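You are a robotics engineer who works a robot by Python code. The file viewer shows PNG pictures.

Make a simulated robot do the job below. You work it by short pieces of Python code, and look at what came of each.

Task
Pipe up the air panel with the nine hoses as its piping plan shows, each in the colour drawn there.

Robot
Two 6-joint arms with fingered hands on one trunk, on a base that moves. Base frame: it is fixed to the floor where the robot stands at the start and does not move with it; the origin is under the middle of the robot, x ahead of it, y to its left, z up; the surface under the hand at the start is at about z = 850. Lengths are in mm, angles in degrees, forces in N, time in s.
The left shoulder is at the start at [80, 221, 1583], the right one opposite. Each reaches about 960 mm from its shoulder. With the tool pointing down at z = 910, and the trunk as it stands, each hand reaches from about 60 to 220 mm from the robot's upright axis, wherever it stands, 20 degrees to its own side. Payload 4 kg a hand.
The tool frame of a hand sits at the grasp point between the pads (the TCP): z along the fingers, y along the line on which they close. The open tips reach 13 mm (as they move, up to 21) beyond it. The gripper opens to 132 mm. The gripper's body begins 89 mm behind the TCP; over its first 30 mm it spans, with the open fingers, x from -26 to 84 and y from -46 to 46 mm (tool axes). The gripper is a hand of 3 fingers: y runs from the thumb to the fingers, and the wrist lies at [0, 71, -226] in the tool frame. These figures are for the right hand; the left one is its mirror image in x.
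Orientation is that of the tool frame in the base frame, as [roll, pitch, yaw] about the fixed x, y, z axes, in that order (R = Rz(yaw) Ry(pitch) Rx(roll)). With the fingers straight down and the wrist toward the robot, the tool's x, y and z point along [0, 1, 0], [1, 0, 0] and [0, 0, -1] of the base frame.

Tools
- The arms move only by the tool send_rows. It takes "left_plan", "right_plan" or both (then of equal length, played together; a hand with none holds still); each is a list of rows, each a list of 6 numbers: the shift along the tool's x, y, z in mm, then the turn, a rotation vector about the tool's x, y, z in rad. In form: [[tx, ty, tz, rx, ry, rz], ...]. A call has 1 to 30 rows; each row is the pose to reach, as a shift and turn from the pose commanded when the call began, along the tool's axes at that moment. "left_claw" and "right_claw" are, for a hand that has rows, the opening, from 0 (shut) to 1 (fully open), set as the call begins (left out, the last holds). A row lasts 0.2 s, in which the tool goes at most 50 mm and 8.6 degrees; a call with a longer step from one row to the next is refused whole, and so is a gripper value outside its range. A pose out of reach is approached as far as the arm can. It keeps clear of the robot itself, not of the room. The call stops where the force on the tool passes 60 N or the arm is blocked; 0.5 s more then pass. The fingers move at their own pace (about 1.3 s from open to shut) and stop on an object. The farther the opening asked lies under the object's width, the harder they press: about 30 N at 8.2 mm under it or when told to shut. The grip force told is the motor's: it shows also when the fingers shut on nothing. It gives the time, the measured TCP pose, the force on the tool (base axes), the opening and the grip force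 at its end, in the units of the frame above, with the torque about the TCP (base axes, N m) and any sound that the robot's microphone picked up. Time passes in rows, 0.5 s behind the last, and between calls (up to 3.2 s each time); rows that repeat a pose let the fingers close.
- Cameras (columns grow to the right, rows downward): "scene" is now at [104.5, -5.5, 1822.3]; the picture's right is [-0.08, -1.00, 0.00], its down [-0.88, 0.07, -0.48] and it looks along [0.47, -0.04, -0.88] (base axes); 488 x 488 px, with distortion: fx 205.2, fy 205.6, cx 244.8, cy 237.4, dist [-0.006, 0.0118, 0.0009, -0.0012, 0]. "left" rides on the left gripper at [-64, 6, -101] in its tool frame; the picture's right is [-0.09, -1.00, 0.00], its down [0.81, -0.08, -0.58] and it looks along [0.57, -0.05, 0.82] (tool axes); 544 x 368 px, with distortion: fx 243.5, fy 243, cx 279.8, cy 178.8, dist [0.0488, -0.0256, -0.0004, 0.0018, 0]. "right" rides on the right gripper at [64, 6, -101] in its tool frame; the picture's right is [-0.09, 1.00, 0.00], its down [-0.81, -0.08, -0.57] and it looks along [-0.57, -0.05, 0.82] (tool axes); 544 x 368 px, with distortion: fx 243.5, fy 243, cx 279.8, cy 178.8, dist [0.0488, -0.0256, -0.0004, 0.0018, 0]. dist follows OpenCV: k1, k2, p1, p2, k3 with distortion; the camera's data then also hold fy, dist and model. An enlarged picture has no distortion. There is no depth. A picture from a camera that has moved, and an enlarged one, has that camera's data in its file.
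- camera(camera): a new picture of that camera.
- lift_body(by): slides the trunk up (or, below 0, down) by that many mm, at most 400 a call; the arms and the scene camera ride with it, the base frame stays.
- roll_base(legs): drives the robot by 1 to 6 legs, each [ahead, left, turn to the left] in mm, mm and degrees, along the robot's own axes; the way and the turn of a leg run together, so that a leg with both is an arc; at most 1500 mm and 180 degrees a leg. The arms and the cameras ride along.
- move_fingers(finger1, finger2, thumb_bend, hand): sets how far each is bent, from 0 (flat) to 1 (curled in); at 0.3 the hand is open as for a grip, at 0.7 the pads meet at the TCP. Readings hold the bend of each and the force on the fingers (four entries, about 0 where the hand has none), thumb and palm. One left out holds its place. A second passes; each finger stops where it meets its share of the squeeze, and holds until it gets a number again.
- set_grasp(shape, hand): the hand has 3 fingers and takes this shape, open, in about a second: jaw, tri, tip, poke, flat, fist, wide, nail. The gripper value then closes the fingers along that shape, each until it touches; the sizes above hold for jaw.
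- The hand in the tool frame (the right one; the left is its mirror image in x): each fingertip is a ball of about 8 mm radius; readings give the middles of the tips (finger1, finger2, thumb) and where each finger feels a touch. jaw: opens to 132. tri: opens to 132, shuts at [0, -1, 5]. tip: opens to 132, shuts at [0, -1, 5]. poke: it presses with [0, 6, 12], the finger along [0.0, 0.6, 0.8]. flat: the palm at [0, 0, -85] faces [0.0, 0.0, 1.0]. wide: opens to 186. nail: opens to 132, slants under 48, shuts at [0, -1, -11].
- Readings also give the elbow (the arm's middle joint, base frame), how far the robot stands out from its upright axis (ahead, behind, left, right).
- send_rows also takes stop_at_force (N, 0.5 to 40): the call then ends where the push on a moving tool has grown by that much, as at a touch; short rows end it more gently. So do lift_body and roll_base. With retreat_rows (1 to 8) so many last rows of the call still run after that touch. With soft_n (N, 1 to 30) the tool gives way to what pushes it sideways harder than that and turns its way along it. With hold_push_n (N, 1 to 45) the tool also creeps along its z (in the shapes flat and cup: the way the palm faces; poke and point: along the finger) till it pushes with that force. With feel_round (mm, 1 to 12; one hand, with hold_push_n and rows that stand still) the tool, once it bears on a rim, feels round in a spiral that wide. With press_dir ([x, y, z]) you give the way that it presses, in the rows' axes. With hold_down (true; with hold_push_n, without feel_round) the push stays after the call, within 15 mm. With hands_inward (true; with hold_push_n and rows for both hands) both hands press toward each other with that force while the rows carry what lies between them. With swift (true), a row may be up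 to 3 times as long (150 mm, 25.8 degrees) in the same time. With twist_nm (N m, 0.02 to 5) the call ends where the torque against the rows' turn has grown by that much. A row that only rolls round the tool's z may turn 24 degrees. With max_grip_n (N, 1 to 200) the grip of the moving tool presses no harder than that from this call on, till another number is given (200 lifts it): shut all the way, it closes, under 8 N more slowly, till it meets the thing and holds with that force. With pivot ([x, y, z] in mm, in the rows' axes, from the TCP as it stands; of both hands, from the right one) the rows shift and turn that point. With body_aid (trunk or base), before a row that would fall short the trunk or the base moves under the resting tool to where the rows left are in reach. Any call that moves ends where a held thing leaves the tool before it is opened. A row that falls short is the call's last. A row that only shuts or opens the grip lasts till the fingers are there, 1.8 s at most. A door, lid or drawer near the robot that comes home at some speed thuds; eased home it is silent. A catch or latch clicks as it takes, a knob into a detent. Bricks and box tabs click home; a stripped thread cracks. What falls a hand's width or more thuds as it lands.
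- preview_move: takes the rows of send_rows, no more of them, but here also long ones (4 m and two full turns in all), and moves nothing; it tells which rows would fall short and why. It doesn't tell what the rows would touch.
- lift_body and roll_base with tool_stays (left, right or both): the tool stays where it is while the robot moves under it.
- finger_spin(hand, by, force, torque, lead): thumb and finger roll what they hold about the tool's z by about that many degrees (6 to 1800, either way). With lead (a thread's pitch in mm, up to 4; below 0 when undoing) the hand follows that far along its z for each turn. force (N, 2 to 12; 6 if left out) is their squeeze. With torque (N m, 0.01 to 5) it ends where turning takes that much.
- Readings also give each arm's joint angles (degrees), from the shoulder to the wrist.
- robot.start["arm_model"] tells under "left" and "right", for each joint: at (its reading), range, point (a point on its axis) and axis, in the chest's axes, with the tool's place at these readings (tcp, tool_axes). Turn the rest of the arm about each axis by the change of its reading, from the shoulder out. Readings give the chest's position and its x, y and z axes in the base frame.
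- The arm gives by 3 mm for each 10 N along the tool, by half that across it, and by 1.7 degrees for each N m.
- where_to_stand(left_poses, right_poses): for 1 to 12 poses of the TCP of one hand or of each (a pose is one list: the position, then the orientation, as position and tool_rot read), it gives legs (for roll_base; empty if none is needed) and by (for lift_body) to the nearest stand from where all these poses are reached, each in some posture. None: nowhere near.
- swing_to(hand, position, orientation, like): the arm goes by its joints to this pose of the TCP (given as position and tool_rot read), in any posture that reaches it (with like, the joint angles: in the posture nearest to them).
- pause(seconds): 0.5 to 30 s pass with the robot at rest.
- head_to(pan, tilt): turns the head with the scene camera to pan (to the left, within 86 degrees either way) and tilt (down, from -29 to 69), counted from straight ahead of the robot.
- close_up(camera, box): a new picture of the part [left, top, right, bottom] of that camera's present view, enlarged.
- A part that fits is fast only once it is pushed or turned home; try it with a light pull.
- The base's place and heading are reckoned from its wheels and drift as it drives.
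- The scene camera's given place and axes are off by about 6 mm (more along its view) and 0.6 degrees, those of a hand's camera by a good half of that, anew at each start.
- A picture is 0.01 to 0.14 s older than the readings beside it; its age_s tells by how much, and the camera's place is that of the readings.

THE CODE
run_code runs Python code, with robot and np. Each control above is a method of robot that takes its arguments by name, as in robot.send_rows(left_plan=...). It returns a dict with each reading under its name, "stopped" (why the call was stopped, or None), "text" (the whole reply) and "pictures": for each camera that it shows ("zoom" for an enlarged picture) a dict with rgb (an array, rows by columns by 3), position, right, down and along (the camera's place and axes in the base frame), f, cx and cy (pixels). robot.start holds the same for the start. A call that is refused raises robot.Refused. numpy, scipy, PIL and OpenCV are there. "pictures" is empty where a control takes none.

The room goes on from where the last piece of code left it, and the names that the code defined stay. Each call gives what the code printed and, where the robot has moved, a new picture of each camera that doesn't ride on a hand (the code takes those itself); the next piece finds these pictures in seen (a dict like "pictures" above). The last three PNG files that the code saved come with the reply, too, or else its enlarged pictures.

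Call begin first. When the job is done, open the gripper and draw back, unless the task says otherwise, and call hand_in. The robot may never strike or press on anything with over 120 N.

Request:
begin()

```text
The code runs in /workdir/runs/start0.
time_s: 0.0
left_position: [621.5, 279.1, 985.5]
left_tool_rot: [-179.9, 0.1, 90.0]
left_ft_force: [0.1, 0.1, -0.2]
left_wrist_torque: [0.03, 0.02, -0.04]
left_grip_width: 132.1
left_grasp_force: 0.1
left_shape: jaw
left_bend: [0.3, 0.3, 0.3]
left_finger forces: [0.1, 0.0, 0.0, 0.0, 0.0, 0.0]
left_fingertips: [[-12.3, 74.7, 5.1], [11.7, 73.4, 5.1], [-0.4, -75.4, 3.8]]
left_joint angles: [5.4, 45.3, 0.0, 28.4, -3.8, -113.4, -5.7]
left_elbow: [372.8, 249.0, 1346.0]
right_position: [611.9, -297.8, 984.9]
right_tool_rot: [-179.8, 0.0, 90.0]
right_ft_force: [-0.2, 0.6, 0.0]
right_wrist_torque: [0.03, 0.02, 0.0]
right_grip_width: 131.9
right_grasp_force: 0.0
right_shape: jaw
right_bend: [0.3, 0.3, 0.3]
right_finger forces: [0.1, 0.0, 0.1, 0.0, 0.1, 0.0]
right_fingertips: [[12.2, 73.4, 4.9], [-12.1, 74.4, 4.2], [-0.9, -74.6, 4.2]]
right_joint angles: [7.3, 42.2, 0.0, 34.3, -5.2, -116.0, -7.9]
right_elbow: [357.7, -252.5, 1329.7]
trunk travel left (down, up): [-835.0, 5.0]
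robot x, y, heading: [-0.5, -1.6, -0.0]
stands out: [750.0, 290.0, 321.0, 341.0]
chest position: [4.3, -0.5, 1582.0]
chest axes: [[1.0, 0.0, -0.0038], [0.0, 1.0, 0.0001], [0.0038, -0.0001, 1.0]]
head pan, tilt: [-4.5, 61.3]
at 0 s; pictures: scene
```

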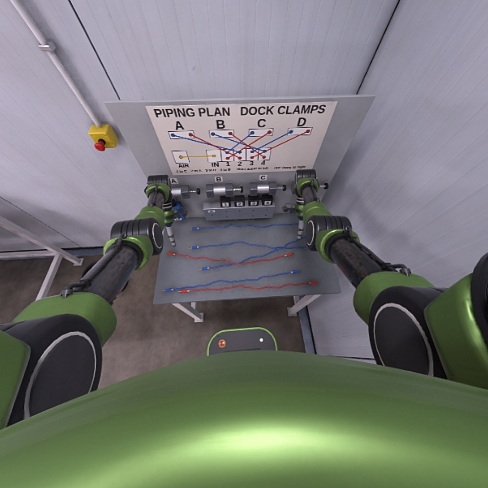

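```python
import numpy as np, cv2
from PIL import Image
print(robot.start.keys())
print(robot.start['arm_model'])
def save(p,name,scale=1):
    im=Image.fromarray(np.asarray(p['rgb']).astype(np.uint8))
    if scale!=1: im=im.resize((int(im.width*scale),int(im.height*scale)),Image.LANCZOS)
    im.save(name)
r=robot.close_up(camera='scene',box=[140,90,345,185]); save(r['pictures']['zoom'],'a.png'); print(r['text'])
print({k:v for k,v in r['pictures']['zoom'].items() if k!='rgb'}, r['pictures']['zoom']['rgb'].shape)
r=robot.close_up(camera='scene',box=[150,165,330,235]); save(r['pictures']['zoom'],'b.png')
r=robot.close_up(camera='scene',box=[145,205,345,310]); save(r['pictures']['zoom'],'c.png')
```

```text
dict_keys(['stopped', 'text', 'time_s', 'left_position', 'left_tool_rot', 'left_ft_force', 'left_wrist_torque', 'left_grip_width', 'left_grasp_force', 'left_shape', 'left_bend', 'left_finger forces', 'left_fingertips', 'left_joint angles', 'left_elbow', 'right_position', 'right_tool_rot', 'right_ft_force', 'right_wrist_torque', 'right_grip_width', 'right_grasp_force', 'right_shape', 'right_bend', 'right_finger forces', 'right_fingertips', 'right_joint angles', 'right_elbow', 'trunk travel left (down, up)', 'robot x, y, heading', 'stands out', 'chest position', 'chest axes', 'head pan, tilt', 'pictures', 'arm_model'])
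{'left': {'at': [5.41, 45.32, 0.0, 28.41, -3.77, -113.43, -5.66], 'range': [[-107.0, 107.0], [-66.0, 124.0], [0.0, 0.0], [2.0, 147.0], [-164.0, 164.0], [-115.0, 115.0], [-172.0, 172.0]], 'point': [[73.7, 220.9, 104.0], [74.1, 220.9, 0.4], [154.0, 228.5, -78.4], [367.0, 248.6, -235.2], [461.2, 257.5, -301.9], [683.7, 278.5, -366.3], [639.0, 278.5, -420.2]], 'axis': [[-0.0038, 0.0001, 1.0], [0.0943, -0.9955, 0.0004], [0.0, 0.0, 0.0], [0.0943, -0.9955, 0.0004], [-0.9567, -0.0906, 0.2766], [0.076, -0.9951, -0.0628], [0.6382, 0.0002, 0.7699]], 'slides': [False, False, False, False, False, False, False], 'tcp': [614.4, 278.5, -592.3], 'tool_axes': [[-0.0001, 1.0, -0.0001], [1.0, 0.0001, 0.006], [0.006, -0.0001, -1.0]]}, 'right': {'at': [7.3, 42.24, 0.0, 34.27, -5.2, -116.05, -7.9], 'range': [[-107.0, 107.0], [-66.0, 124.0], [0.0, 0.0], [2.0, 147.0], [-164.0, 164.0], [-115.0, 115.0], [-172.0, 172.0]], 'point': [[73.7, -220.7, 104.0], [74.1, -220.7, 0.4], [149.4, -230.4, -82.6], [352.9, -256.4, -250.6], [449.9, -268.7, -312.7], [674.4, -297.5, -366.1], [629.8, -297.5, -420.0]], 'axis': [[0.0038, -0.0001, -1.0], [-0.127, -0.9919, -0.0004], [0.0, 0.0, 0.0], [-0.127, -0.9919, -0.0004], [0.9654, -0.1235, -0.2297], [-0.1059, -0.9905, 0.0877], [-0.6381, 0.0, -0.77]], 'slides': [False, False, False, False, False, False, False], 'tcp': [605.1, -297.5, -592.2], 'tool_axes': [[0.0, 1.0, 0.0], [1.0, 0.0, 0.0061], [0.0061, 0.0, -1.0]]}}
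2.38 times; it has an f, cx and cy of its own
{'position': array([ 104.5,   -5.5, 1822.3]), 'right': array([-7.840e-02, -9.969e-01,  2.000e-04]), 'down': array([-0.8766,  0.0688, -0.4763]), 'along': array([ 0.4748, -0.0375, -0.8793]), 'f': 487.8, 'cx': 248.8, 'cy': 481.3, 'age_s': 0.027} (488, 488, 3)
at 0 s; pictures: a.png, b.png, c.png
```

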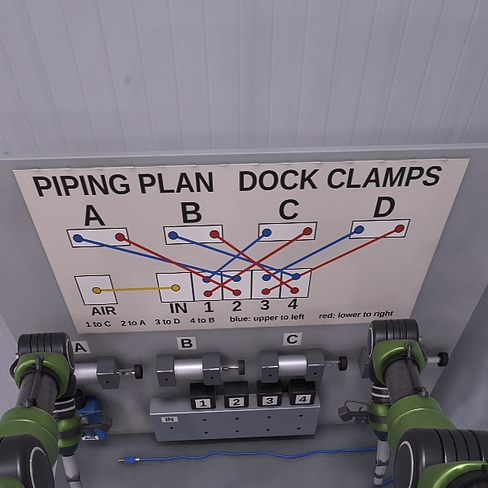

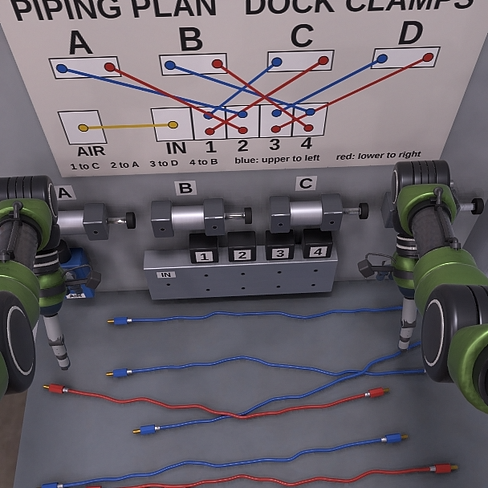

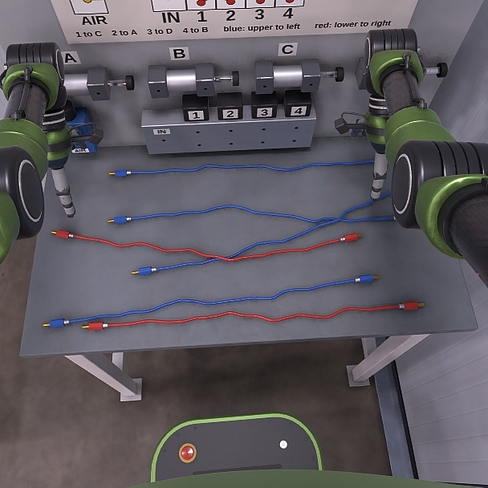

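```python
r=robot.camera(camera='left'); save(r['pictures']['left'],'a.png',2)
r=robot.camera(camera='right'); save(r['pictures']['right'],'b.png',2)
r=robot.camera(camera='scene'); save(r['pictures']['scene'],'c.png',2)
```

```text
at 0 s; pictures: a.png, b.png, c.png
```

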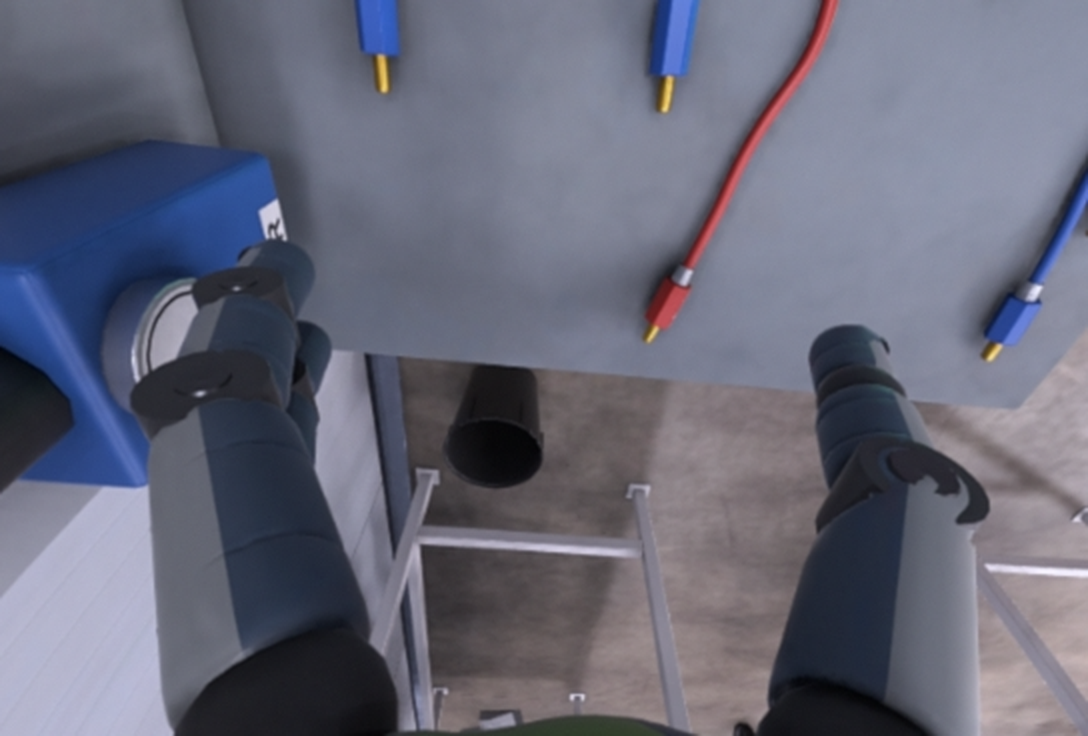

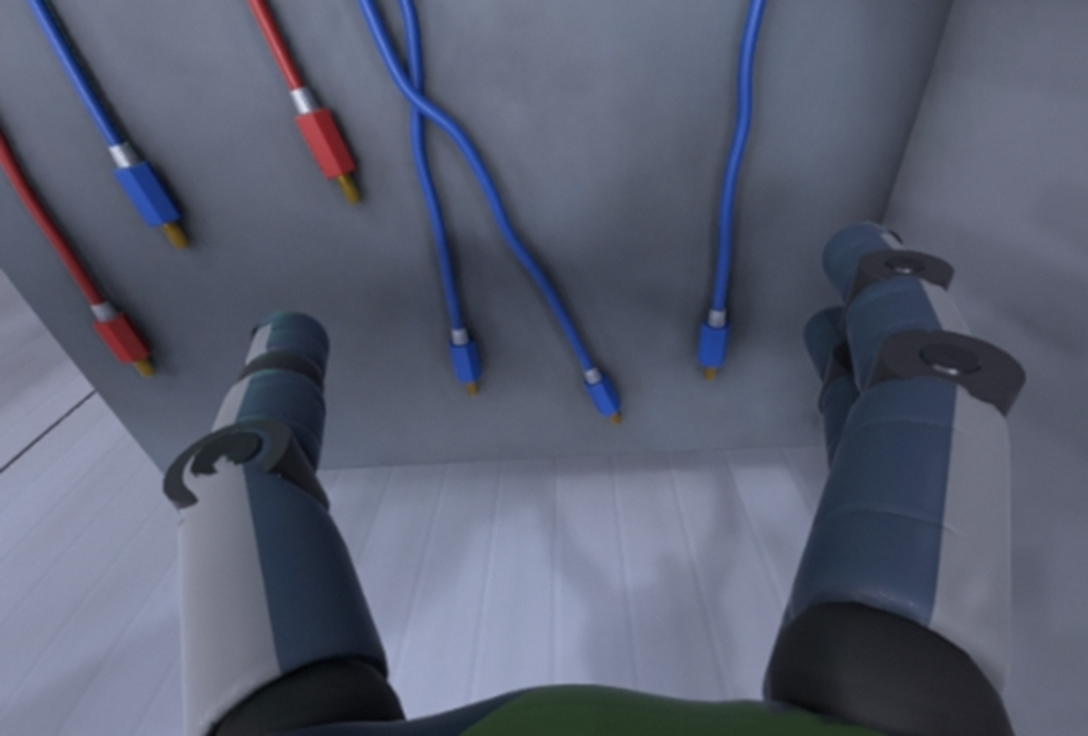

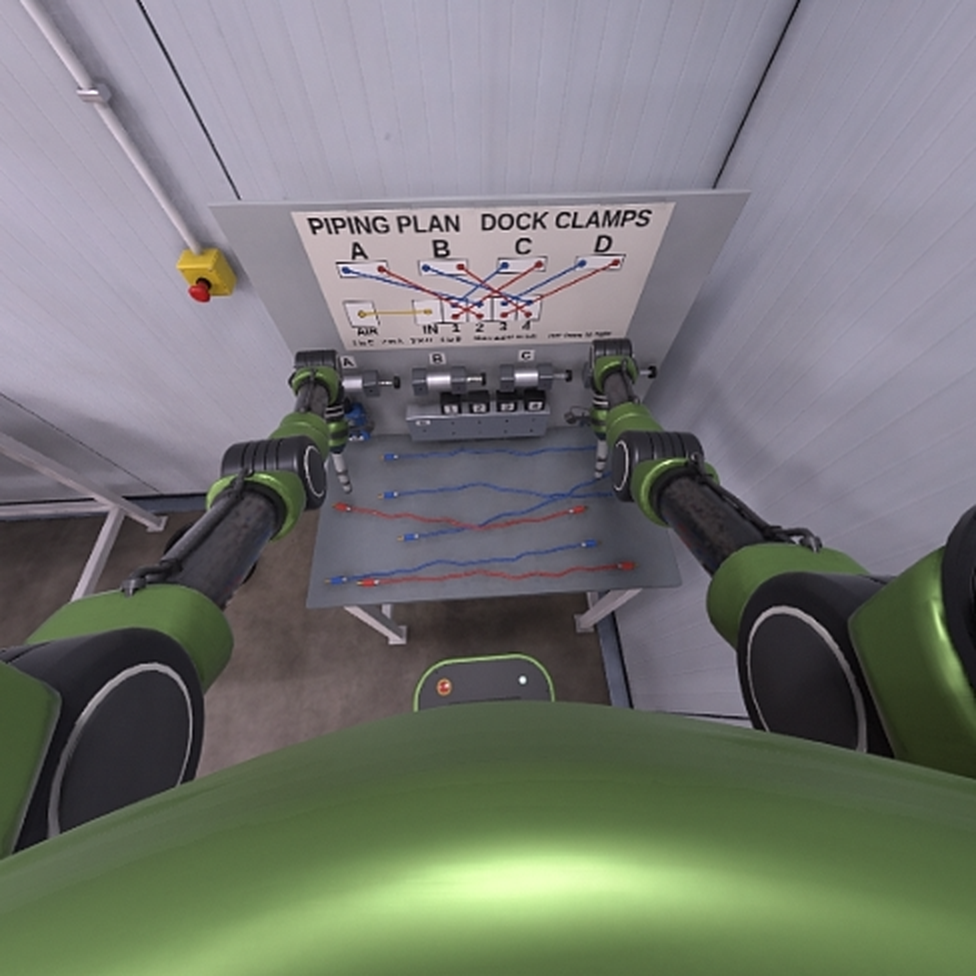

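```python
r=robot.head_to(pan=70,tilt=35); print(r['text'][:300]); r=robot.camera(camera='scene'); save(r['pictures']['scene'],'a.png',2)
r=robot.head_to(pan=-70,tilt=35); r=robot.camera(camera='scene'); save(r['pictures']['scene'],'b.png',2)
r=robot.head_to(pan=0,tilt=40); r=robot.camera(camera='scene'); save(r['pictures']['scene'],'c.png',2)
```

```text
time_s: 1.9
left_position: [621.3, 279.5, 985.7]
left_tool_rot: [-179.8, 0.1, 90.0]
left_ft_force: [-0.8, 0.0, -0.2]
left_wrist_torque: [0.01, 0.01, 0.02]
left_grip_width: 132.1
left_grasp_force: 0.0
left_shape: jaw
left_bend: [0.3, 0.3, 0.3]
left_finger forces: [0.0, 0.0, 0.0, 0.1, 0.0, 0.0]
left_f
at 6 s; pictures: scene, a.png, b.png, c.png
```

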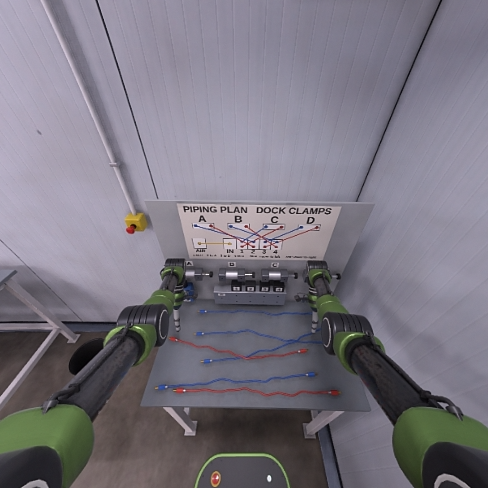

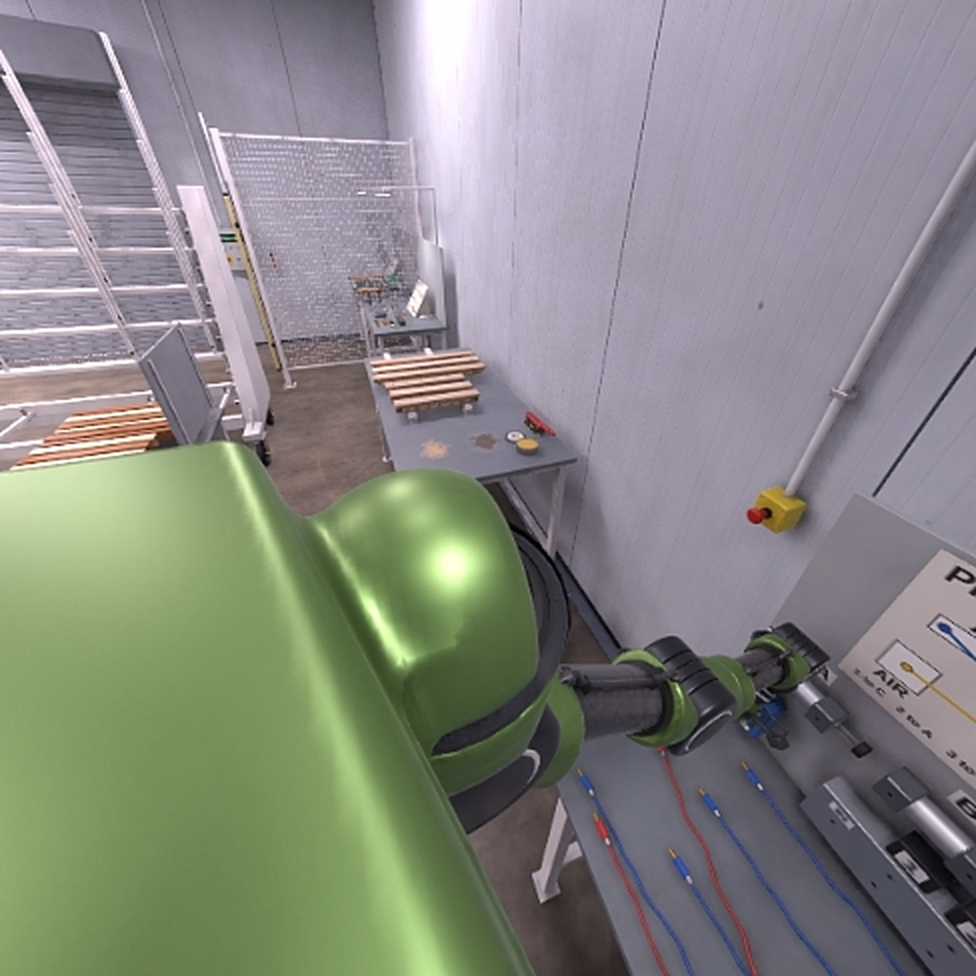

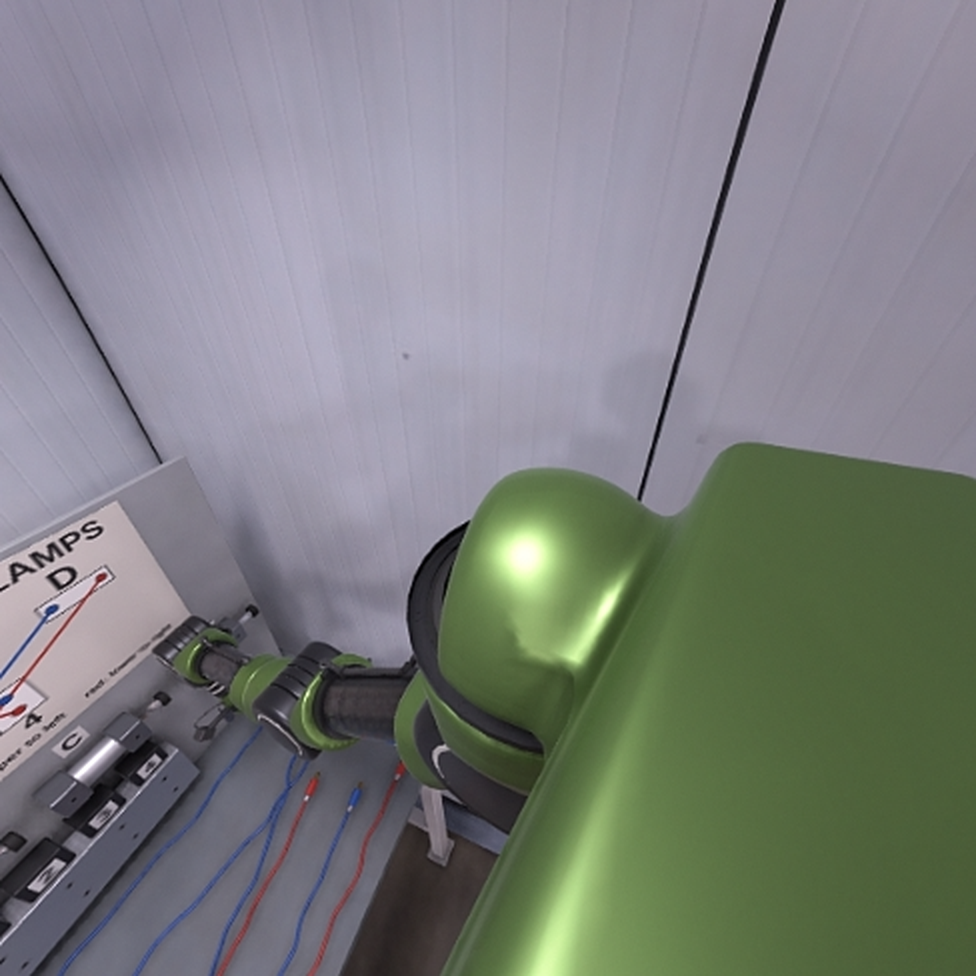

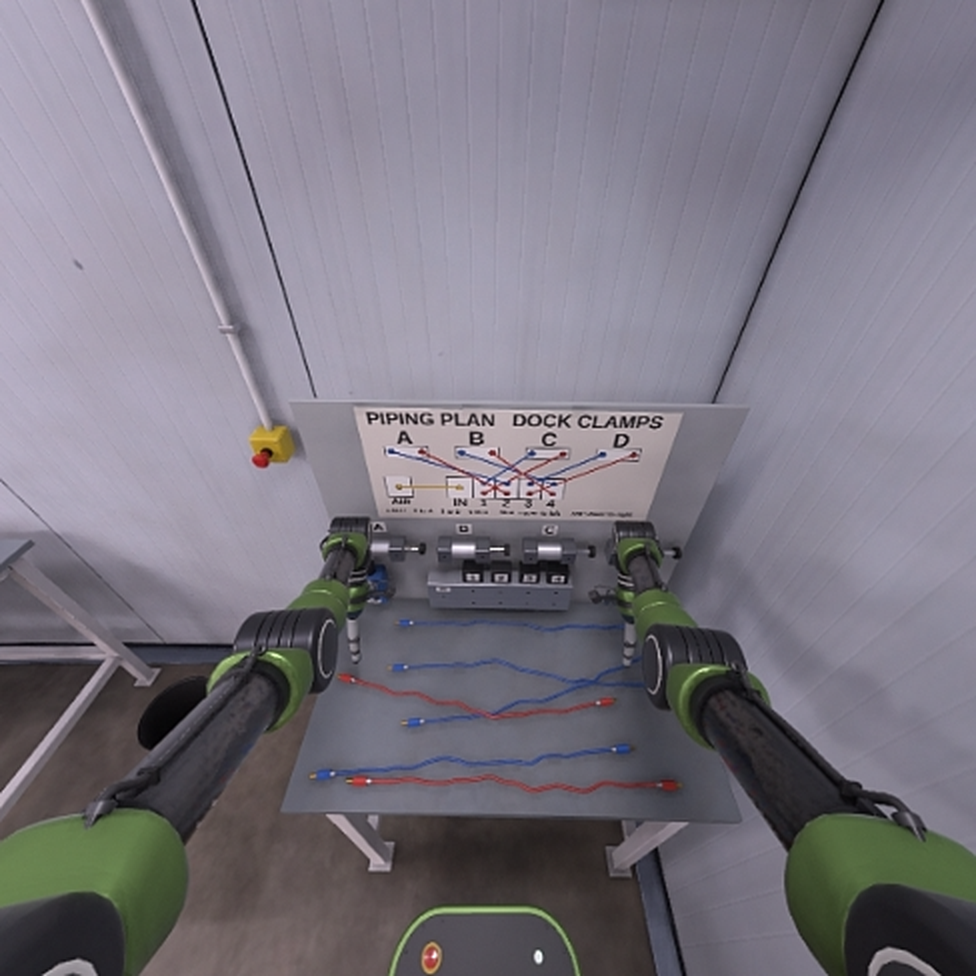

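```python
r=robot.head_to(pan=86,tilt=20); r=robot.camera(camera='scene'); save(r['pictures']['scene'],'a.png',2)
r=robot.close_up(camera='scene',box=[220,180,370,330]); save(r['pictures']['zoom'],'b.png',2)
r=robot.head_to(pan=-86,tilt=20); r=robot.camera(camera='scene'); save(r['pictures']['scene'],'c.png',2)
```

```text
at 11 s; pictures: scene, a.png, b.png, c.png
```

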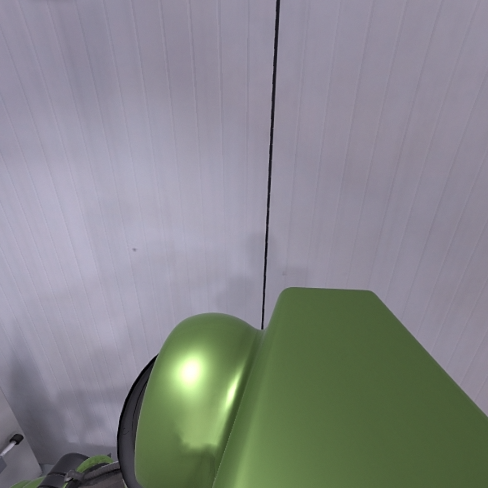

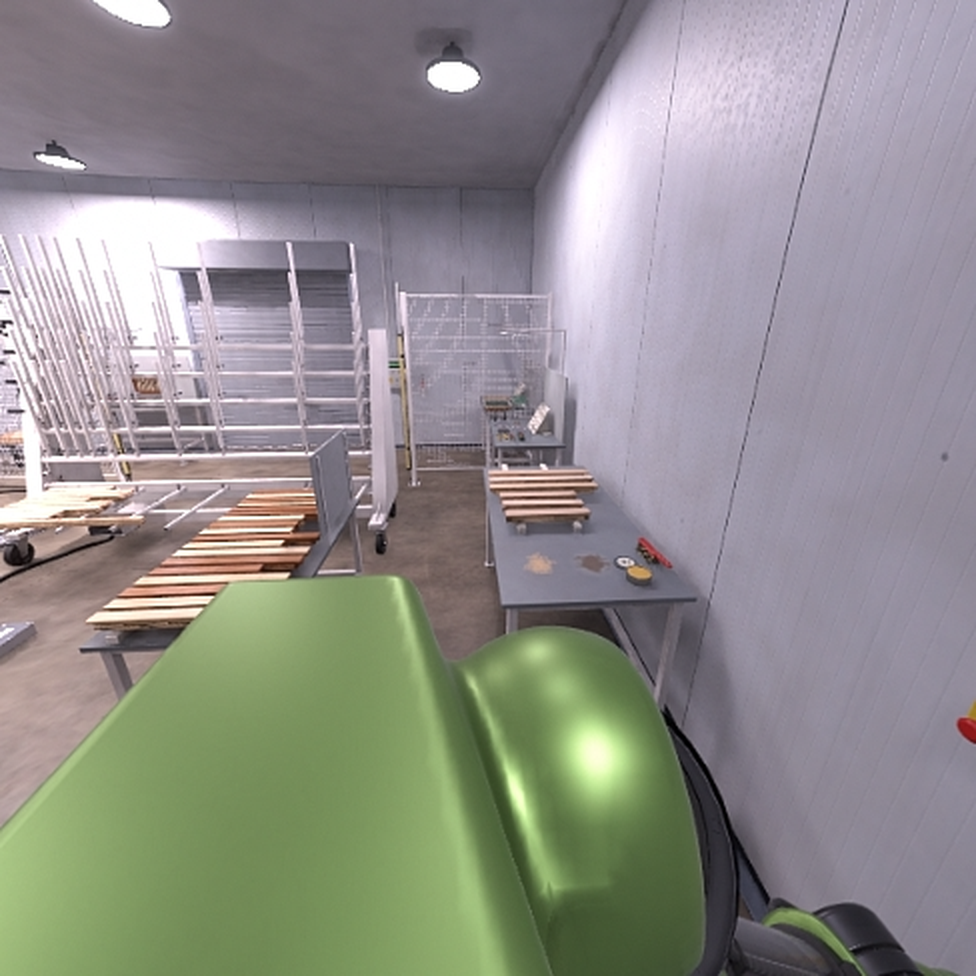

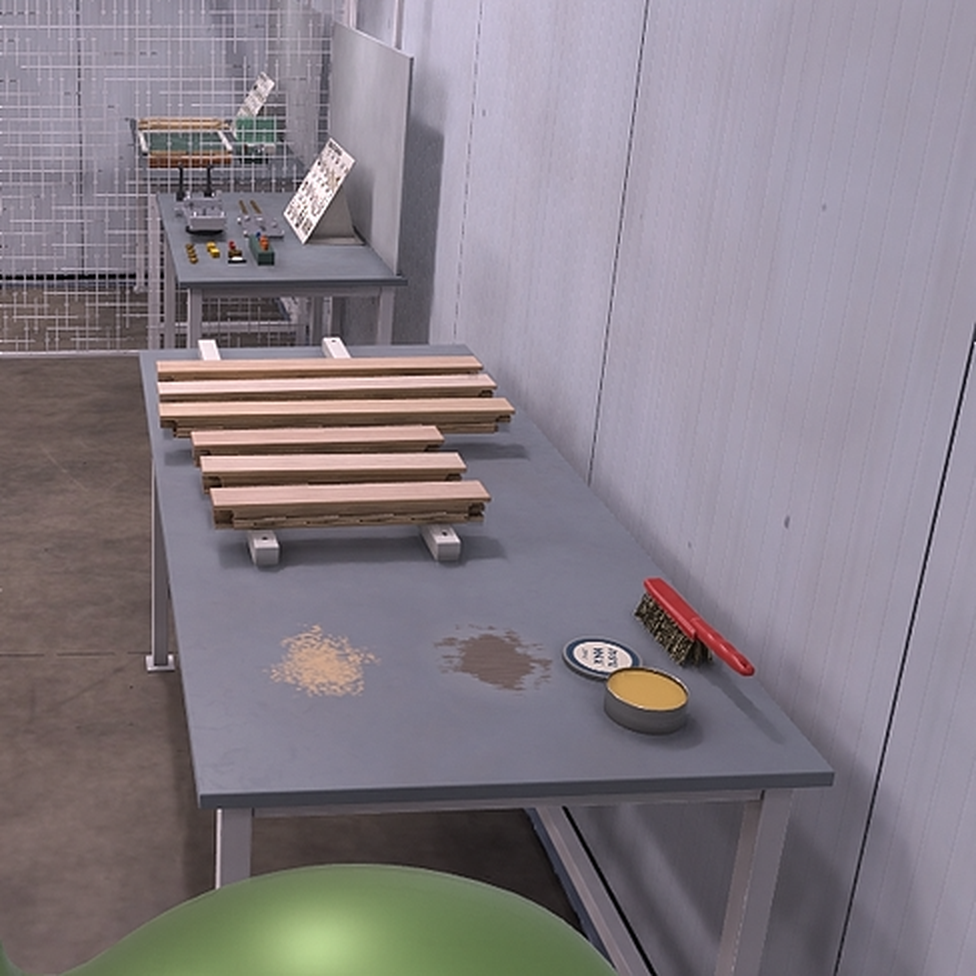

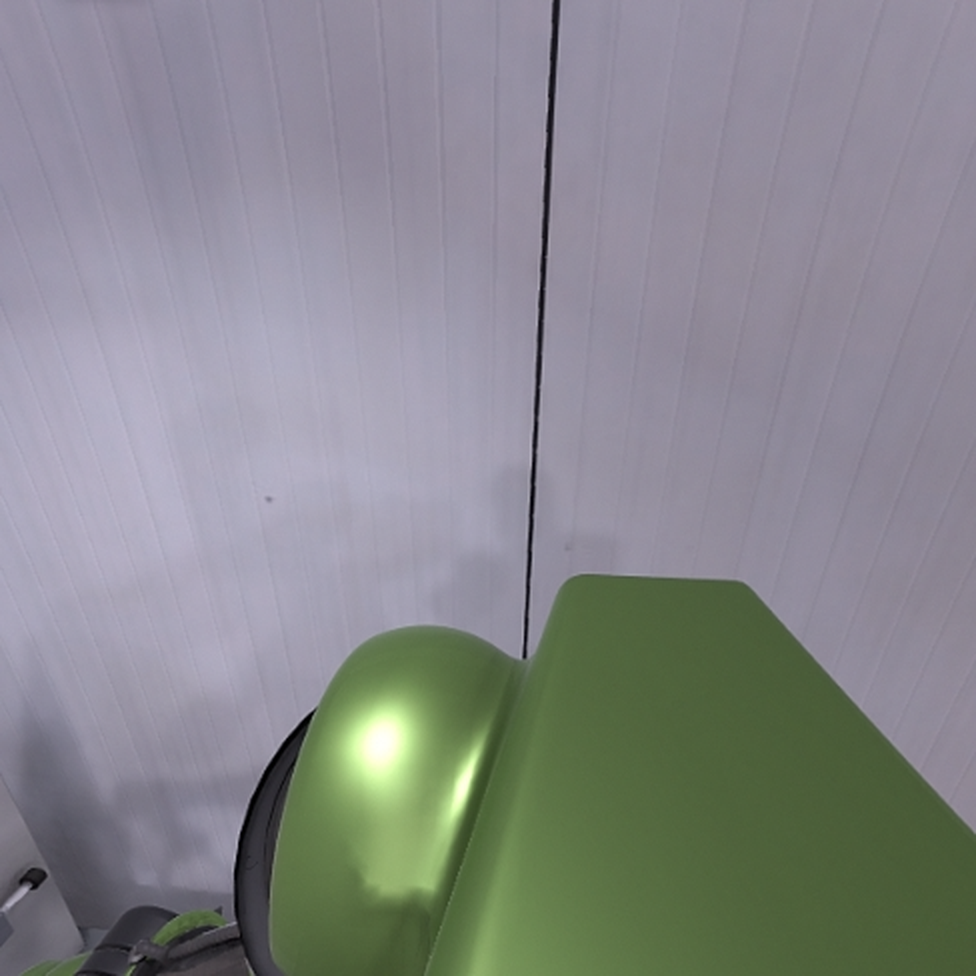

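```python
import time
from scipy.spatial.transform import Rotation as Rot
r=robot.head_to(pan=0,tilt=50)
S={'r':r}
print(r['text'])
r=robot.camera(camera='scene'); p=r['pictures']['scene']; print({k:v for k,v in p.items() if k!='rgb'})
save(p,'a.png',2)
def ray(p,u,v):
    if 'dist' in p and p['dist'] is not None:
        K=np.array([[p['f'],0,p['cx']],[0,p.get('fy',p['f']),p['cy']],[0,0,1]])
        x,y=cv2.undistortPoints(np.array([[[u,v]]],float),K,np.array(p['dist'],float))[0,0]
    else:
        x=(u-p['cx'])/p['f']; y=(v-p['cy'])/p['f']
    d=np.array(p['right'])*x+np.array(p['down'])*y+np.array(p['along'])
    return np.array(p['position'],float),d/np.linalg.norm(d)
def onplane(p,u,v,n,c):
    o,d=ray(p,u,v); n=np.array(n,float); t=(c-o@n)/(d@n); return o+t*d
def onz(p,u,v,z): return onplane(p,u,v,[0,0,1],z)
def proj(p,X):
    X=np.atleast_2d(np.array(X,float))-np.array(p['position'])
    c=np.stack([X@np.array(p['right']),X@np.array(p['down']),X@np.array(p['along'])],1)
    K=np.array([[p['f'],0,p['cx']],[0,p.get('fy',p['f']),p['cy']],[0,0,1]])
    d=np.array(p['dist'],float) if p.get('dist') is not None else np.zeros(5)
    uv,_=cv2.projectPoints(c,np.zeros(3),np.zeros(3),K,d)
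    return uv[:,0,:]
def tri(obs):
    A=np.zeros((3,3));b=np.zeros(3);rs=[]
    for p,u,v in obs:
        o,d=ray(p,u,v);M=np.eye(3)-np.outer(d,d);A+=M;b+=M@o;rs.append((o,M))
    X=np.linalg.solve(A,b)
    return X,[round(float(np.linalg.norm(M@(X-o))),2) for o,M in rs]
```

```text
time_s: 13.3
left_position: [621.3, 279.4, 985.6]
left_tool_rot: [-179.8, 0.1, 90.0]
left_ft_force: [0.6, -0.3, -0.3]
left_wrist_torque: [0.02, 0.0, -0.03]
left_grip_width: 132.1
left_grasp_force: 0.0
left_shape: jaw
left_bend: [0.3, 0.3, 0.3]
left_finger forces: [0.1, 0.0, 0.0, 0.1, 0.0, 0.1]
left_fingertips: [[-12.3, 74.7, 5.1], [11.7, 73.4, 5.1], [-0.4, -75.4, 3.8]]
left_joint angles: [5.4, 45.4, 0.0, 28.3, -3.8, -113.5, -5.7]
left_elbow: [371.6, 244.5, 1345.4]
right_position: [611.7, -297.9, 984.7]
right_tool_rot: [-179.7, 0.0, 90.0]
right_ft_force: [-0.5, -0.4, 0.1]
right_wrist_torque: [0.04, 0.0, -0.02]
right_grip_width: 131.9
right_grasp_force: 0.1
right_shape: jaw
right_bend: [0.3, 0.3, 0.3]
right_finger forces: [0.1, 0.0, 0.0, 0.0, 0.0, 0.0]
right_fingertips: [[12.2, 73.4, 4.9], [-12.1, 74.4, 4.2], [-0.9, -74.6, 4.2]]
right_joint angles: [7.3, 42.3, 0.0, 34.1, -5.2, -116.0, -7.9]
right_elbow: [359.2, -256.3, 1331.2]
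trunk travel left (down, up): [-835.0, 5.0]
robot x, y, heading: [-0.5, -1.6, -0.0]
stands out: [750.0, 290.0, 321.0, 342.0]
chest position: [4.4, -0.5, 1582.0]
chest axes: [[1.0, 0.0, -0.0038], [0.0, 1.0, 0.0001], [0.0038, -0.0001, 1.0]]
head pan, tilt: [0.0, 50.1]
{'position': array([ 1.1760e+02, -2.0000e-01,  1.8369e+03]), 'right': array([-7.e-04, -1.e+00, -1.e-04]), 'down': array([-7.692e-01,  6.000e-04, -6.390e-01]), 'along': array([ 6.390e-01, -4.000e-04, -7.692e-01]), 'f': 205.2, 'cx': 244.8, 'cy': 237.4, 'fy': 205.6, 'dist': array([-0.006 ,  0.0118,  0.0009, -0.0012,  0.    ]), 'model': 'radial', 'age_s': 0.033}
at 13 s; pictures: scene, a.png
```

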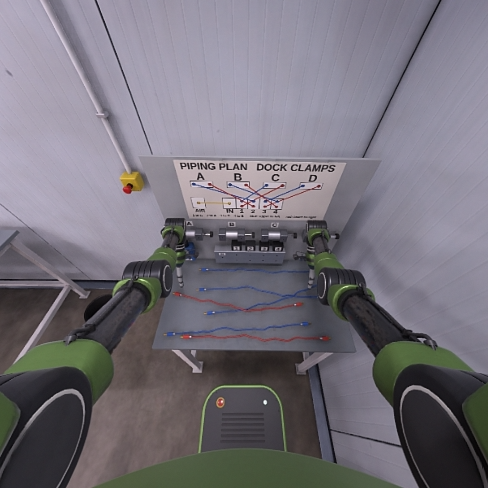

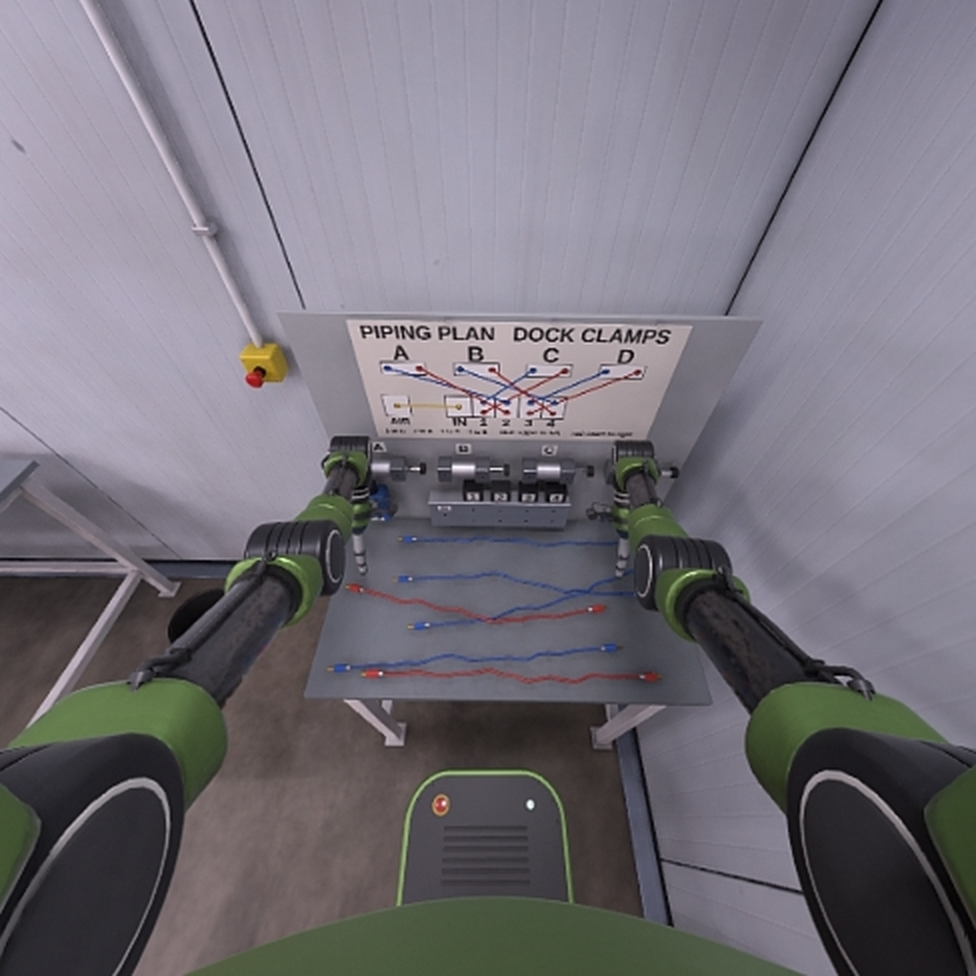

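```python
for n,(u,v) in dict(fl=(305,696),fr=(710,704),bl=(400,521),br=(590,526),e1=(400,540),e2=(398,580),e3=(346,587),e4=(410,627),e5=(328,668),e6=(360,675),f3=(605,608),f5=(618,648),f6=(660,678)).items():
    print(n,onz(p,u/2,v/2,850).round())
for n,(u,v) in dict(wr=(640,800),wr2=(665,920),wb=(100,572),base1=(480,771),leg=(395,740),leg2=(602,744),bin=(195,620)).items():
    print(n,onz(p,u/2,v/2,0).round())
for x in (800,820,840):
  for n,(u,v) in dict(tl=(278,312),tr=(762,319)).items():
    print(n,onplane(p,u/2,v/2,[1,0,0],x).round())
```

```text
fl [319. 398. 850.]
fr [ 302. -472.  850.]
bl [766. 255. 850.]
br [ 749. -285.  850.]
e1 [704. 247. 850.]
e2 [586. 235. 850.]
e3 [567. 365. 850.]
e4 [466. 190. 850.]
e5 [375. 362. 850.]
e6 [360. 288. 850.]
f3 [ 511. -285.  850.]
f5 [ 417. -298.  850.]
f6 [ 353. -379.  850.]
wr [ 165. -529.    0.]
wr2 [-113. -536.    0.]
wb [1037. 1881.   -0.]
base1 [246.  34.   0.]
leg [342. 357.   0.]
leg2 [ 328. -425.    0.]
bin [ 800. 1321.    0.]
tl [ 800.  372. 1464.]
tr [ 800. -489. 1451.]
tl [ 820.  382. 1453.]
tr [ 820. -503. 1440.]
tl [ 840.  393. 1442.]
tr [ 840. -517. 1428.]
at 13 s; pictures: none, as the robot has not moved
```

```python
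def upd(r):
    S['r']=r; return r
def RM(rpy): return Rot.from_euler('xyz',rpy,degrees=True).as_matrix()
def RPY(R): return Rot.from_matrix(R).as_euler('xyz',degrees=True)
def pose(h):
    r=S['r']; return np.array(r[h+'_position'],float),RM(r[h+'_tool_rot'])
def rotv(axis,deg): 
    a=np.array(axis,float); return Rot.from_rotvec(a/np.linalg.norm(a)*np.radians(deg)).as_matrix()
RD=np.array([[0,1,0],[1,0,0],[0,0,-1.]]).T
def nsteps(p0,R0,p1,R1,st,sa):
    return max(1,int(np.ceil(np.linalg.norm(p1-p0)/st)),int(np.ceil(np.degrees(Rot.from_matrix(R0.T@R1).magnitude())/sa)))
def interp(p0,R0,p1,R1,n):
    rv=Rot.from_matrix(R0.T@R1).as_rotvec()
    return [(p0+(p1-p0)*k/n,R0@Rot.from_rotvec(rv*k/n).as_matrix()) for k in range(1,n+1)]
def torows(p0,R0,ps): return [list(map(float,np.r_[R0.T@(p-p0),Rot.from_matrix(R0.T@R).as_rotvec()])) for p,R in ps]
def brief(r,hs=('left','right')):
    for h in hs:
        print(h,'p',r[h+'_position'],'rot',r[h+'_tool_rot'],'F',r[h+'_ft_force'],'w',r[h+'_grip_width'],'g',r[h+'_grasp_force'],'q',r[h+'_joint angles'])
    known=set(k for k in robot.start.keys())
    ex=[l for l in r['text'].split('\n') if l.split(':')[0] not in known]
    if r['stopped'] or ex: print('  stopped:',r['stopped'],ex)
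def go(h,p=None,R=None,st=40,sa=7,claw=None,hold=0,q=False,**kw):
    p0,R0=pose(h); p=p0 if p is None else np.array(p,float); R=R0 if R is None else R
    n=nsteps(p0,R0,p,R,st,sa); ps=interp(p0,R0,p,R,n)+[(p,R)]*hold
    while ps:
        ch,ps=ps[:30],ps[30:]
        a={h+'_plan':torows(p0,R0,ch)}
        if claw is not None: a[h+'_claw']=claw
        r=upd(robot.send_rows(**a,**kw))
        if r['stopped']: break
        p0,R0=ch[-1]
    if not q or r['stopped']: brief(r,(h,))
    return r
def go2(pl,Rl,pr,Rr,st=40,sa=7,**kw):
    a0=pose('left');b0=pose('right');pl=np.array(pl,float);pr=np.array(pr,float)
    n=max(nsteps(*a0,pl,Rl,st,sa),nsteps(*b0,pr,Rr,st,sa))
    A=interp(*a0,pl,Rl,n);B=interp(*b0,pr,Rr,n)
    while A:
        r=upd(robot.send_rows(left_plan=torows(*a0,A[:30]),right_plan=torows(*b0,B[:30]),**kw))
        if r['stopped']: break
        a0=A[:30][-1];b0=B[:30][-1];A=A[30:];B=B[30:]
    brief(r); return r
def cam(c): 
    return robot.camera(camera=c)['pictures'][c]
def zoom(c,box): return robot.close_up(camera=c,box=[int(round(b)) for b in box])['pictures']['zoom']
# kinematics
AM=robot.start['arm_model']
def fk(h,q):
    m=AM[h]; T=np.eye(4); pts=[]
    for i in range(7):
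        ax=np.array(m['axis'][i]); pt=np.array(m['point'][i])
        pts.append(T[:3,:3]@pt+T[:3,3])
        if np.linalg.norm(ax)<.5: continue
        Rr=rotv(ax,q[i]-m['at'][i]); A=np.eye(4);A[:3,:3]=Rr;A[:3,3]=pt-Rr@pt; T=T@A
    return T[:3,:3]@np.array(m['tcp'])+T[:3,3],T[:3,:3]@np.array(m['tool_axes']).T,np.array(pts)
def chest():
    r=S['r']; return np.array(r['chest position'],float),np.array(r['chest axes'],float).T
for h in('left','right'):
    c,C=chest(); pp,RR,pts=fk(h,S['r'][h+'_joint angles']); print(c+C@pp,RPY(C@RR),(c+pts@C.T).round())
Rt=rotv([0,1,0],-30)@RD
print(RPY(Rt))
go2([450,300,1080],Rt,[450,-300,1080],Rt)
```

```text
[616.41635587 278.01230109 987.76215118] [1.79976195e+02 5.14668361e-03 8.99610805e+01] [[  78.  220. 1686.]
 [  79.  220. 1582.]
 [ 158.  228. 1503.]
 [ 371.  248. 1346.]
 [ 465.  257. 1279.]
 [ 687.  278. 1213.]
 [ 642.  278. 1160.]]
[ 607.05361858 -297.91686954  987.21623971] [ 1.79927806e+02 -1.44278045e-02  9.00043796e+01] [[  78. -221. 1686.]
 [  79. -221. 1582.]
 [ 154. -231. 1499.]
 [ 357. -257. 1330.]
 [ 453. -269. 1268.]
 [ 677. -298. 1213.]
 [ 633. -298. 1159.]]
[150.   0.  90.]
left p [617.3, 278.6, 987.8] rot [179.2, 0.0, 90.1] F [0.0, -0.1, 0.0] w 132.1 g 0.1 q [5.5, 41.9, 0.0, 35.2, -3.9, -116.0, -6.0]
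right p [611.5, -297.9, 984.9] rot [-179.8, 0.0, 90.0] F [-0.5, -0.1, 0.1] w 131.9 g 0.0 q [7.3, 42.3, 0.0, 34.0, -5.2, -116.0, -7.9]
  stopped: None ['left hand out of reach, approached as far as the arm can: row 1 (row 1: joint 5 at its end (1 is at the shoulder); short by 36.0 mm and 5.0 degrees)', 'right hand out of reach, approached as far as the arm can: row 1 (row 1: joint 5 at its end (1 is at the shoulder); short by 37.0 mm and 6.0 degrees)', "left joints allow a turn about the tool's z of: [160.0, -180.0]", "right joints allow a turn about the tool's z of: [180.0, -160.0]"]
at 14 s; pictures: scene
```

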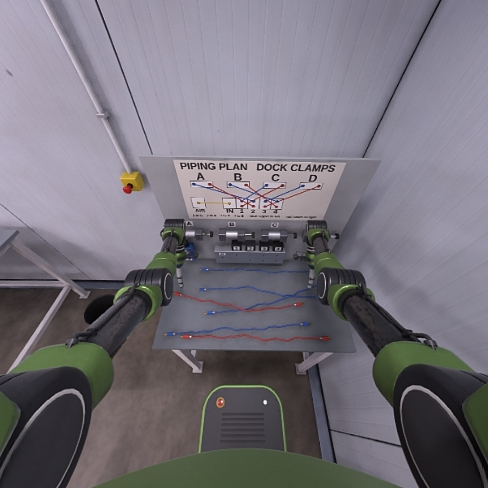

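```python
from scipy.optimize import least_squares
IDX=[0,1,3,4,5,6]
def _rod(ax,a):
    K=np.array([[0,-ax[2],ax[1]],[ax[2],0,-ax[0]],[-ax[1],ax[0],0]]); return np.eye(3)+np.sin(a)*K+(1-np.cos(a))*K@K
_M={h:dict(ax=[np.array(a)/max(1e-9,np.linalg.norm(a)) for a in AM[h]['axis']],pt=[np.array(a) for a in AM[h]['point']],at=np.array(AM[h]['at']),tcp=np.array(AM[h]['tcp']),R=Rot.from_matrix(np.array(AM[h]['tool_axes']).T).as_matrix(),rng=np.array(AM[h]['range'])) for h in('left','right')}
def fkj(h,q):
    m=_M[h];R=np.eye(3);t=np.zeros(3);P=[];A=[]
    for i in IDX:
        P.append(R@m['pt'][i]+t);A.append(R@m['ax'][i])
        Rr=_rod(m['ax'][i],np.radians(q[i]-m['at'][i])); t=R@(m['pt'][i]-Rr@m['pt'][i])+t; R=R@Rr
    return R@m['tcp']+t,R@m['R'],np.array(P),np.array(A)
def fkw(h,q,ch=None):
    c,C=ch or chest(); p,R,P,A=fkj(h,q); return c+C@p,C@R,c+P@C.T
def ik(h,p,R,q0=None,ch=None,lim=True,it=40):
    c,C=ch or chest(); p=C.T@(np.array(p,float)-c); R=C.T@R
    q=np.array(S['r'][h+'_joint angles'] if q0 is None else q0,float); rng=_M[h]['rng']
    for k in range(it):
        pp,RR,P,A=fkj(h,q); e=np.r_[(p-pp)/300,Rot.from_matrix(R@RR.T).as_rotvec()]
        if np.linalg.norm(e)<3e-4: break
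        J=np.vstack([np.cross(A,pp-P).T/300,A.T])
        dq=np.linalg.solve(J.T@J+1e-3*np.eye(6),J.T@e); s=np.abs(dq).max()
        if s>.4: dq*=.4/s
        q[IDX]+=np.degrees(dq)
        if lim: q=np.clip(q,rng[:,0],rng[:,1])
    return q,float(np.linalg.norm(e)*300)
def margin(h,q):
    rng=_M[h]['rng']; return float(np.minimum(q-rng[:,0],rng[:,1]-q)[IDX].min())
def iks(h,p,R,ch=None):
    out=[]
    for j5 in(0,100,-100):
      for j6 in(-60,60):
        for j7 in (-110,0,110):
            q,e=ik(h,p,R,[0,30,0,60,j5,j6,j7],ch,it=30)
            if e<1 and not any(np.abs(q-o).max()<2 for o in out): out.append(q)
    return out
def jpath(h,q1,n=None,q0=None):
    q0=np.array(S['r'][h+'_joint angles'] if q0 is None else q0,float); q1=np.array(q1,float)
    for n in ([n] if n else range(1,200)):
        ps=[fkw(h,q0+(q1-q0)*k/n) for k in range(n+1)]
        if all(nsteps(*a[:2],*b[:2],40,7)==1 for a,b in zip(ps,ps[1:])): break
    return ps
def runpath(h,ps,**kw):
    p0,R0=pose(h); ps=[x[:2] for x in ps]
    while ps:
        ch,ps=ps[:30],ps[30:]
        r=upd(robot.send_rows(**{h+'_plan':torows(p0,R0,ch)},**kw))
        if r['stopped'] or 'out of reach' in r['text']: break
        p0,R0=ch[-1]
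    brief(r,(h,)); return r
np.set_printoptions(precision=1,suppress=True,linewidth=170)
Rt=rotv([0,1,0],-55)@RD
for h,s in(('left',1),('right',-1)):
    q,e=ik(h,[480,s*300,1080],Rt); print(q,e)
    print(np.array([x[0] for x in jpath(h,q)]))
```

```text
[ 17.2 -16.5   0.  122.1   4.4 -91.3 -16.5] 0.010299846953033666
[[ 612.   278.4  988.4]
 [ 610.6  283.6  973.7]
 [ 606.8  288.5  963.2]
 [ 600.6  292.8  957.3]
 [ 592.   296.6  955.9]
 [ 581.3  299.7  959.3]
 [ 568.5  302.   967.5]
 [ 553.8  303.4  980.5]
 [ 537.4  304.   998.3]
 [ 519.5  303.6 1020.9]
 [ 500.3  302.3 1048.2]
 [ 480.   300.  1080. ]]
[ 17.  -16.5   0.  122.1   4.3 -91.2 -16.3] 0.012072311224096844
[[ 606.2 -297.9  987. ]
 [ 605.5 -301.3  971.8]
 [ 602.3 -304.2  961. ]
 [ 596.6 -306.7  954.8]
 [ 588.7 -308.5  953.4]
 [ 578.5 -309.7  956.8]
 [ 566.3 -310.1  965.1]
 [ 552.2 -309.7  978.3]
 [ 536.3 -308.6  996.5]
 [ 518.8 -306.6 1019.6]
 [ 500.  -303.7 1047.5]
 [ 480.  -300.  1080. ]]
at 14 s; pictures: none, as the robot has not moved
```

```python
def chk(h,wps,q0=None,ch=None,verbose=True):
    q=np.array(S['r'][h+'_joint angles'] if q0 is None else q0,float); p0,R0,_=fkw(h,q,ch); worst=999; emax=0; jump=0
    for p1,R1 in wps:
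        p1=np.array(p1,float)
        for p,R in interp(p0,R0,p1,R1,nsteps(p0,R0,p1,R1,30,6)):
            q2,e=ik(h,p,R,q,ch,lim=False); jump=max(jump,np.abs(q2-q).max()); q=q2; worst=min(worst,margin(h,q)); emax=max(emax,e)
        if verbose: print(h,p1,'q',q,'margin %.0f err %.1f jump %.0f'%(worst,emax,jump))
        p0,R0=p1,R1
    return q,worst,emax,jump
R25=rotv([0,1,0],-25)@RD
for h,s in(('left',1),('right',-1)):
    chk(h,[([590,s*290,965],R25),([480,s*300,1050],Rt)])
```

```text
left [590. 290. 965.] q [   8.2   16.5    0.    74.1   -2.2 -105.5   -8.6] margin -2 err 0.1 jump 13
left [ 480.  300. 1050.] q [ 17.2 -17.    0.  117.5   4.4 -86.1 -16.9] margin -2 err 0.1 jump 13
right [ 590. -290.  965.] q [   8.1   16.5    0.    74.1   -2.2 -105.5   -8.4] margin -2 err 0.1 jump 13
right [ 480. -300. 1050.] q [ 17.  -17.1   0.  117.5   4.3 -86.1 -16.7] margin -2 err 0.1 jump 13
at 14 s; pictures: none, as the robot has not moved
```

```python
R12=rotv([0,1,0],-14)@RD
go2([612,285,975],R12,[610,-295,975],R12,left_claw=0.3,right_claw=0.3)
go2([590,290,970],R25,[590,-290,970],R25)
go2([480,300,1050],Rt,[480,-300,1050],Rt)
save(zoom('scene',[135,150,385,400]),'a.png',2)
```

```text
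left p [610.1, 285.3, 976.9] rot [166.2, 0.0, 89.9] F [-0.6, 1.0, -0.3] w 37.5 g 0.1 q [6.8, 26.9, 0.0, 60.9, -3.2, -113.7, -7.4]
right p [609.6, -296.3, 976.3] rot [165.7, 0.1, 90.0] F [0.0, 0.1, -0.2] w 39.4 g 0.1 q [8.0, 26.7, 0.0, 61.3, -3.7, -113.4, -8.7]
  stopped: None ["left joints allow a turn about the tool's z of: [160.0, -180.0]", "right joints allow a turn about the tool's z of: [180.0, -160.0]"]
left p [591.9, 290.1, 969.4] rot [155.1, 0.2, 90.0] F [-0.7, 0.3, -0.3] w 39.2 g 0.0 q [8.4, 15.5, 0.0, 76.5, -2.2, -106.7, -8.7]
right p [589.4, -289.6, 969.8] rot [155.0, -0.1, 90.1] F [-0.8, 0.4, -0.4] w 39.3 g 0.0 q [8.2, 15.3, 0.0, 76.9, -2.1, -106.8, -8.6]
  stopped: None ["left joints allow a turn about the tool's z of: [160.0, -180.0]", "right joints allow a turn about the tool's z of: [180.0, -160.0]"]
left p [478.1, 301.4, 1050.0] rot [124.8, -0.1, 89.9] F [0.1, -0.3, 0.1] w 39.2 g 0.2 q [17.6, -17.9, 0.0, 118.1, 4.5, -85.6, -17.4]
right p [477.1, -297.6, 1052.6] rot [125.2, -0.2, 90.1] F [-0.6, -0.8, 0.4] w 39.3 g 0.0 q [17.2, -17.8, 0.0, 118.3, 4.6, -86.5, -17.1]
  stopped: None ["left joints allow a turn about the tool's z of: [130.0, -160.0]", "right joints allow a turn about the tool's z of: [160.0, -140.0]"]
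at 20 s; pictures: scene, a.png
```

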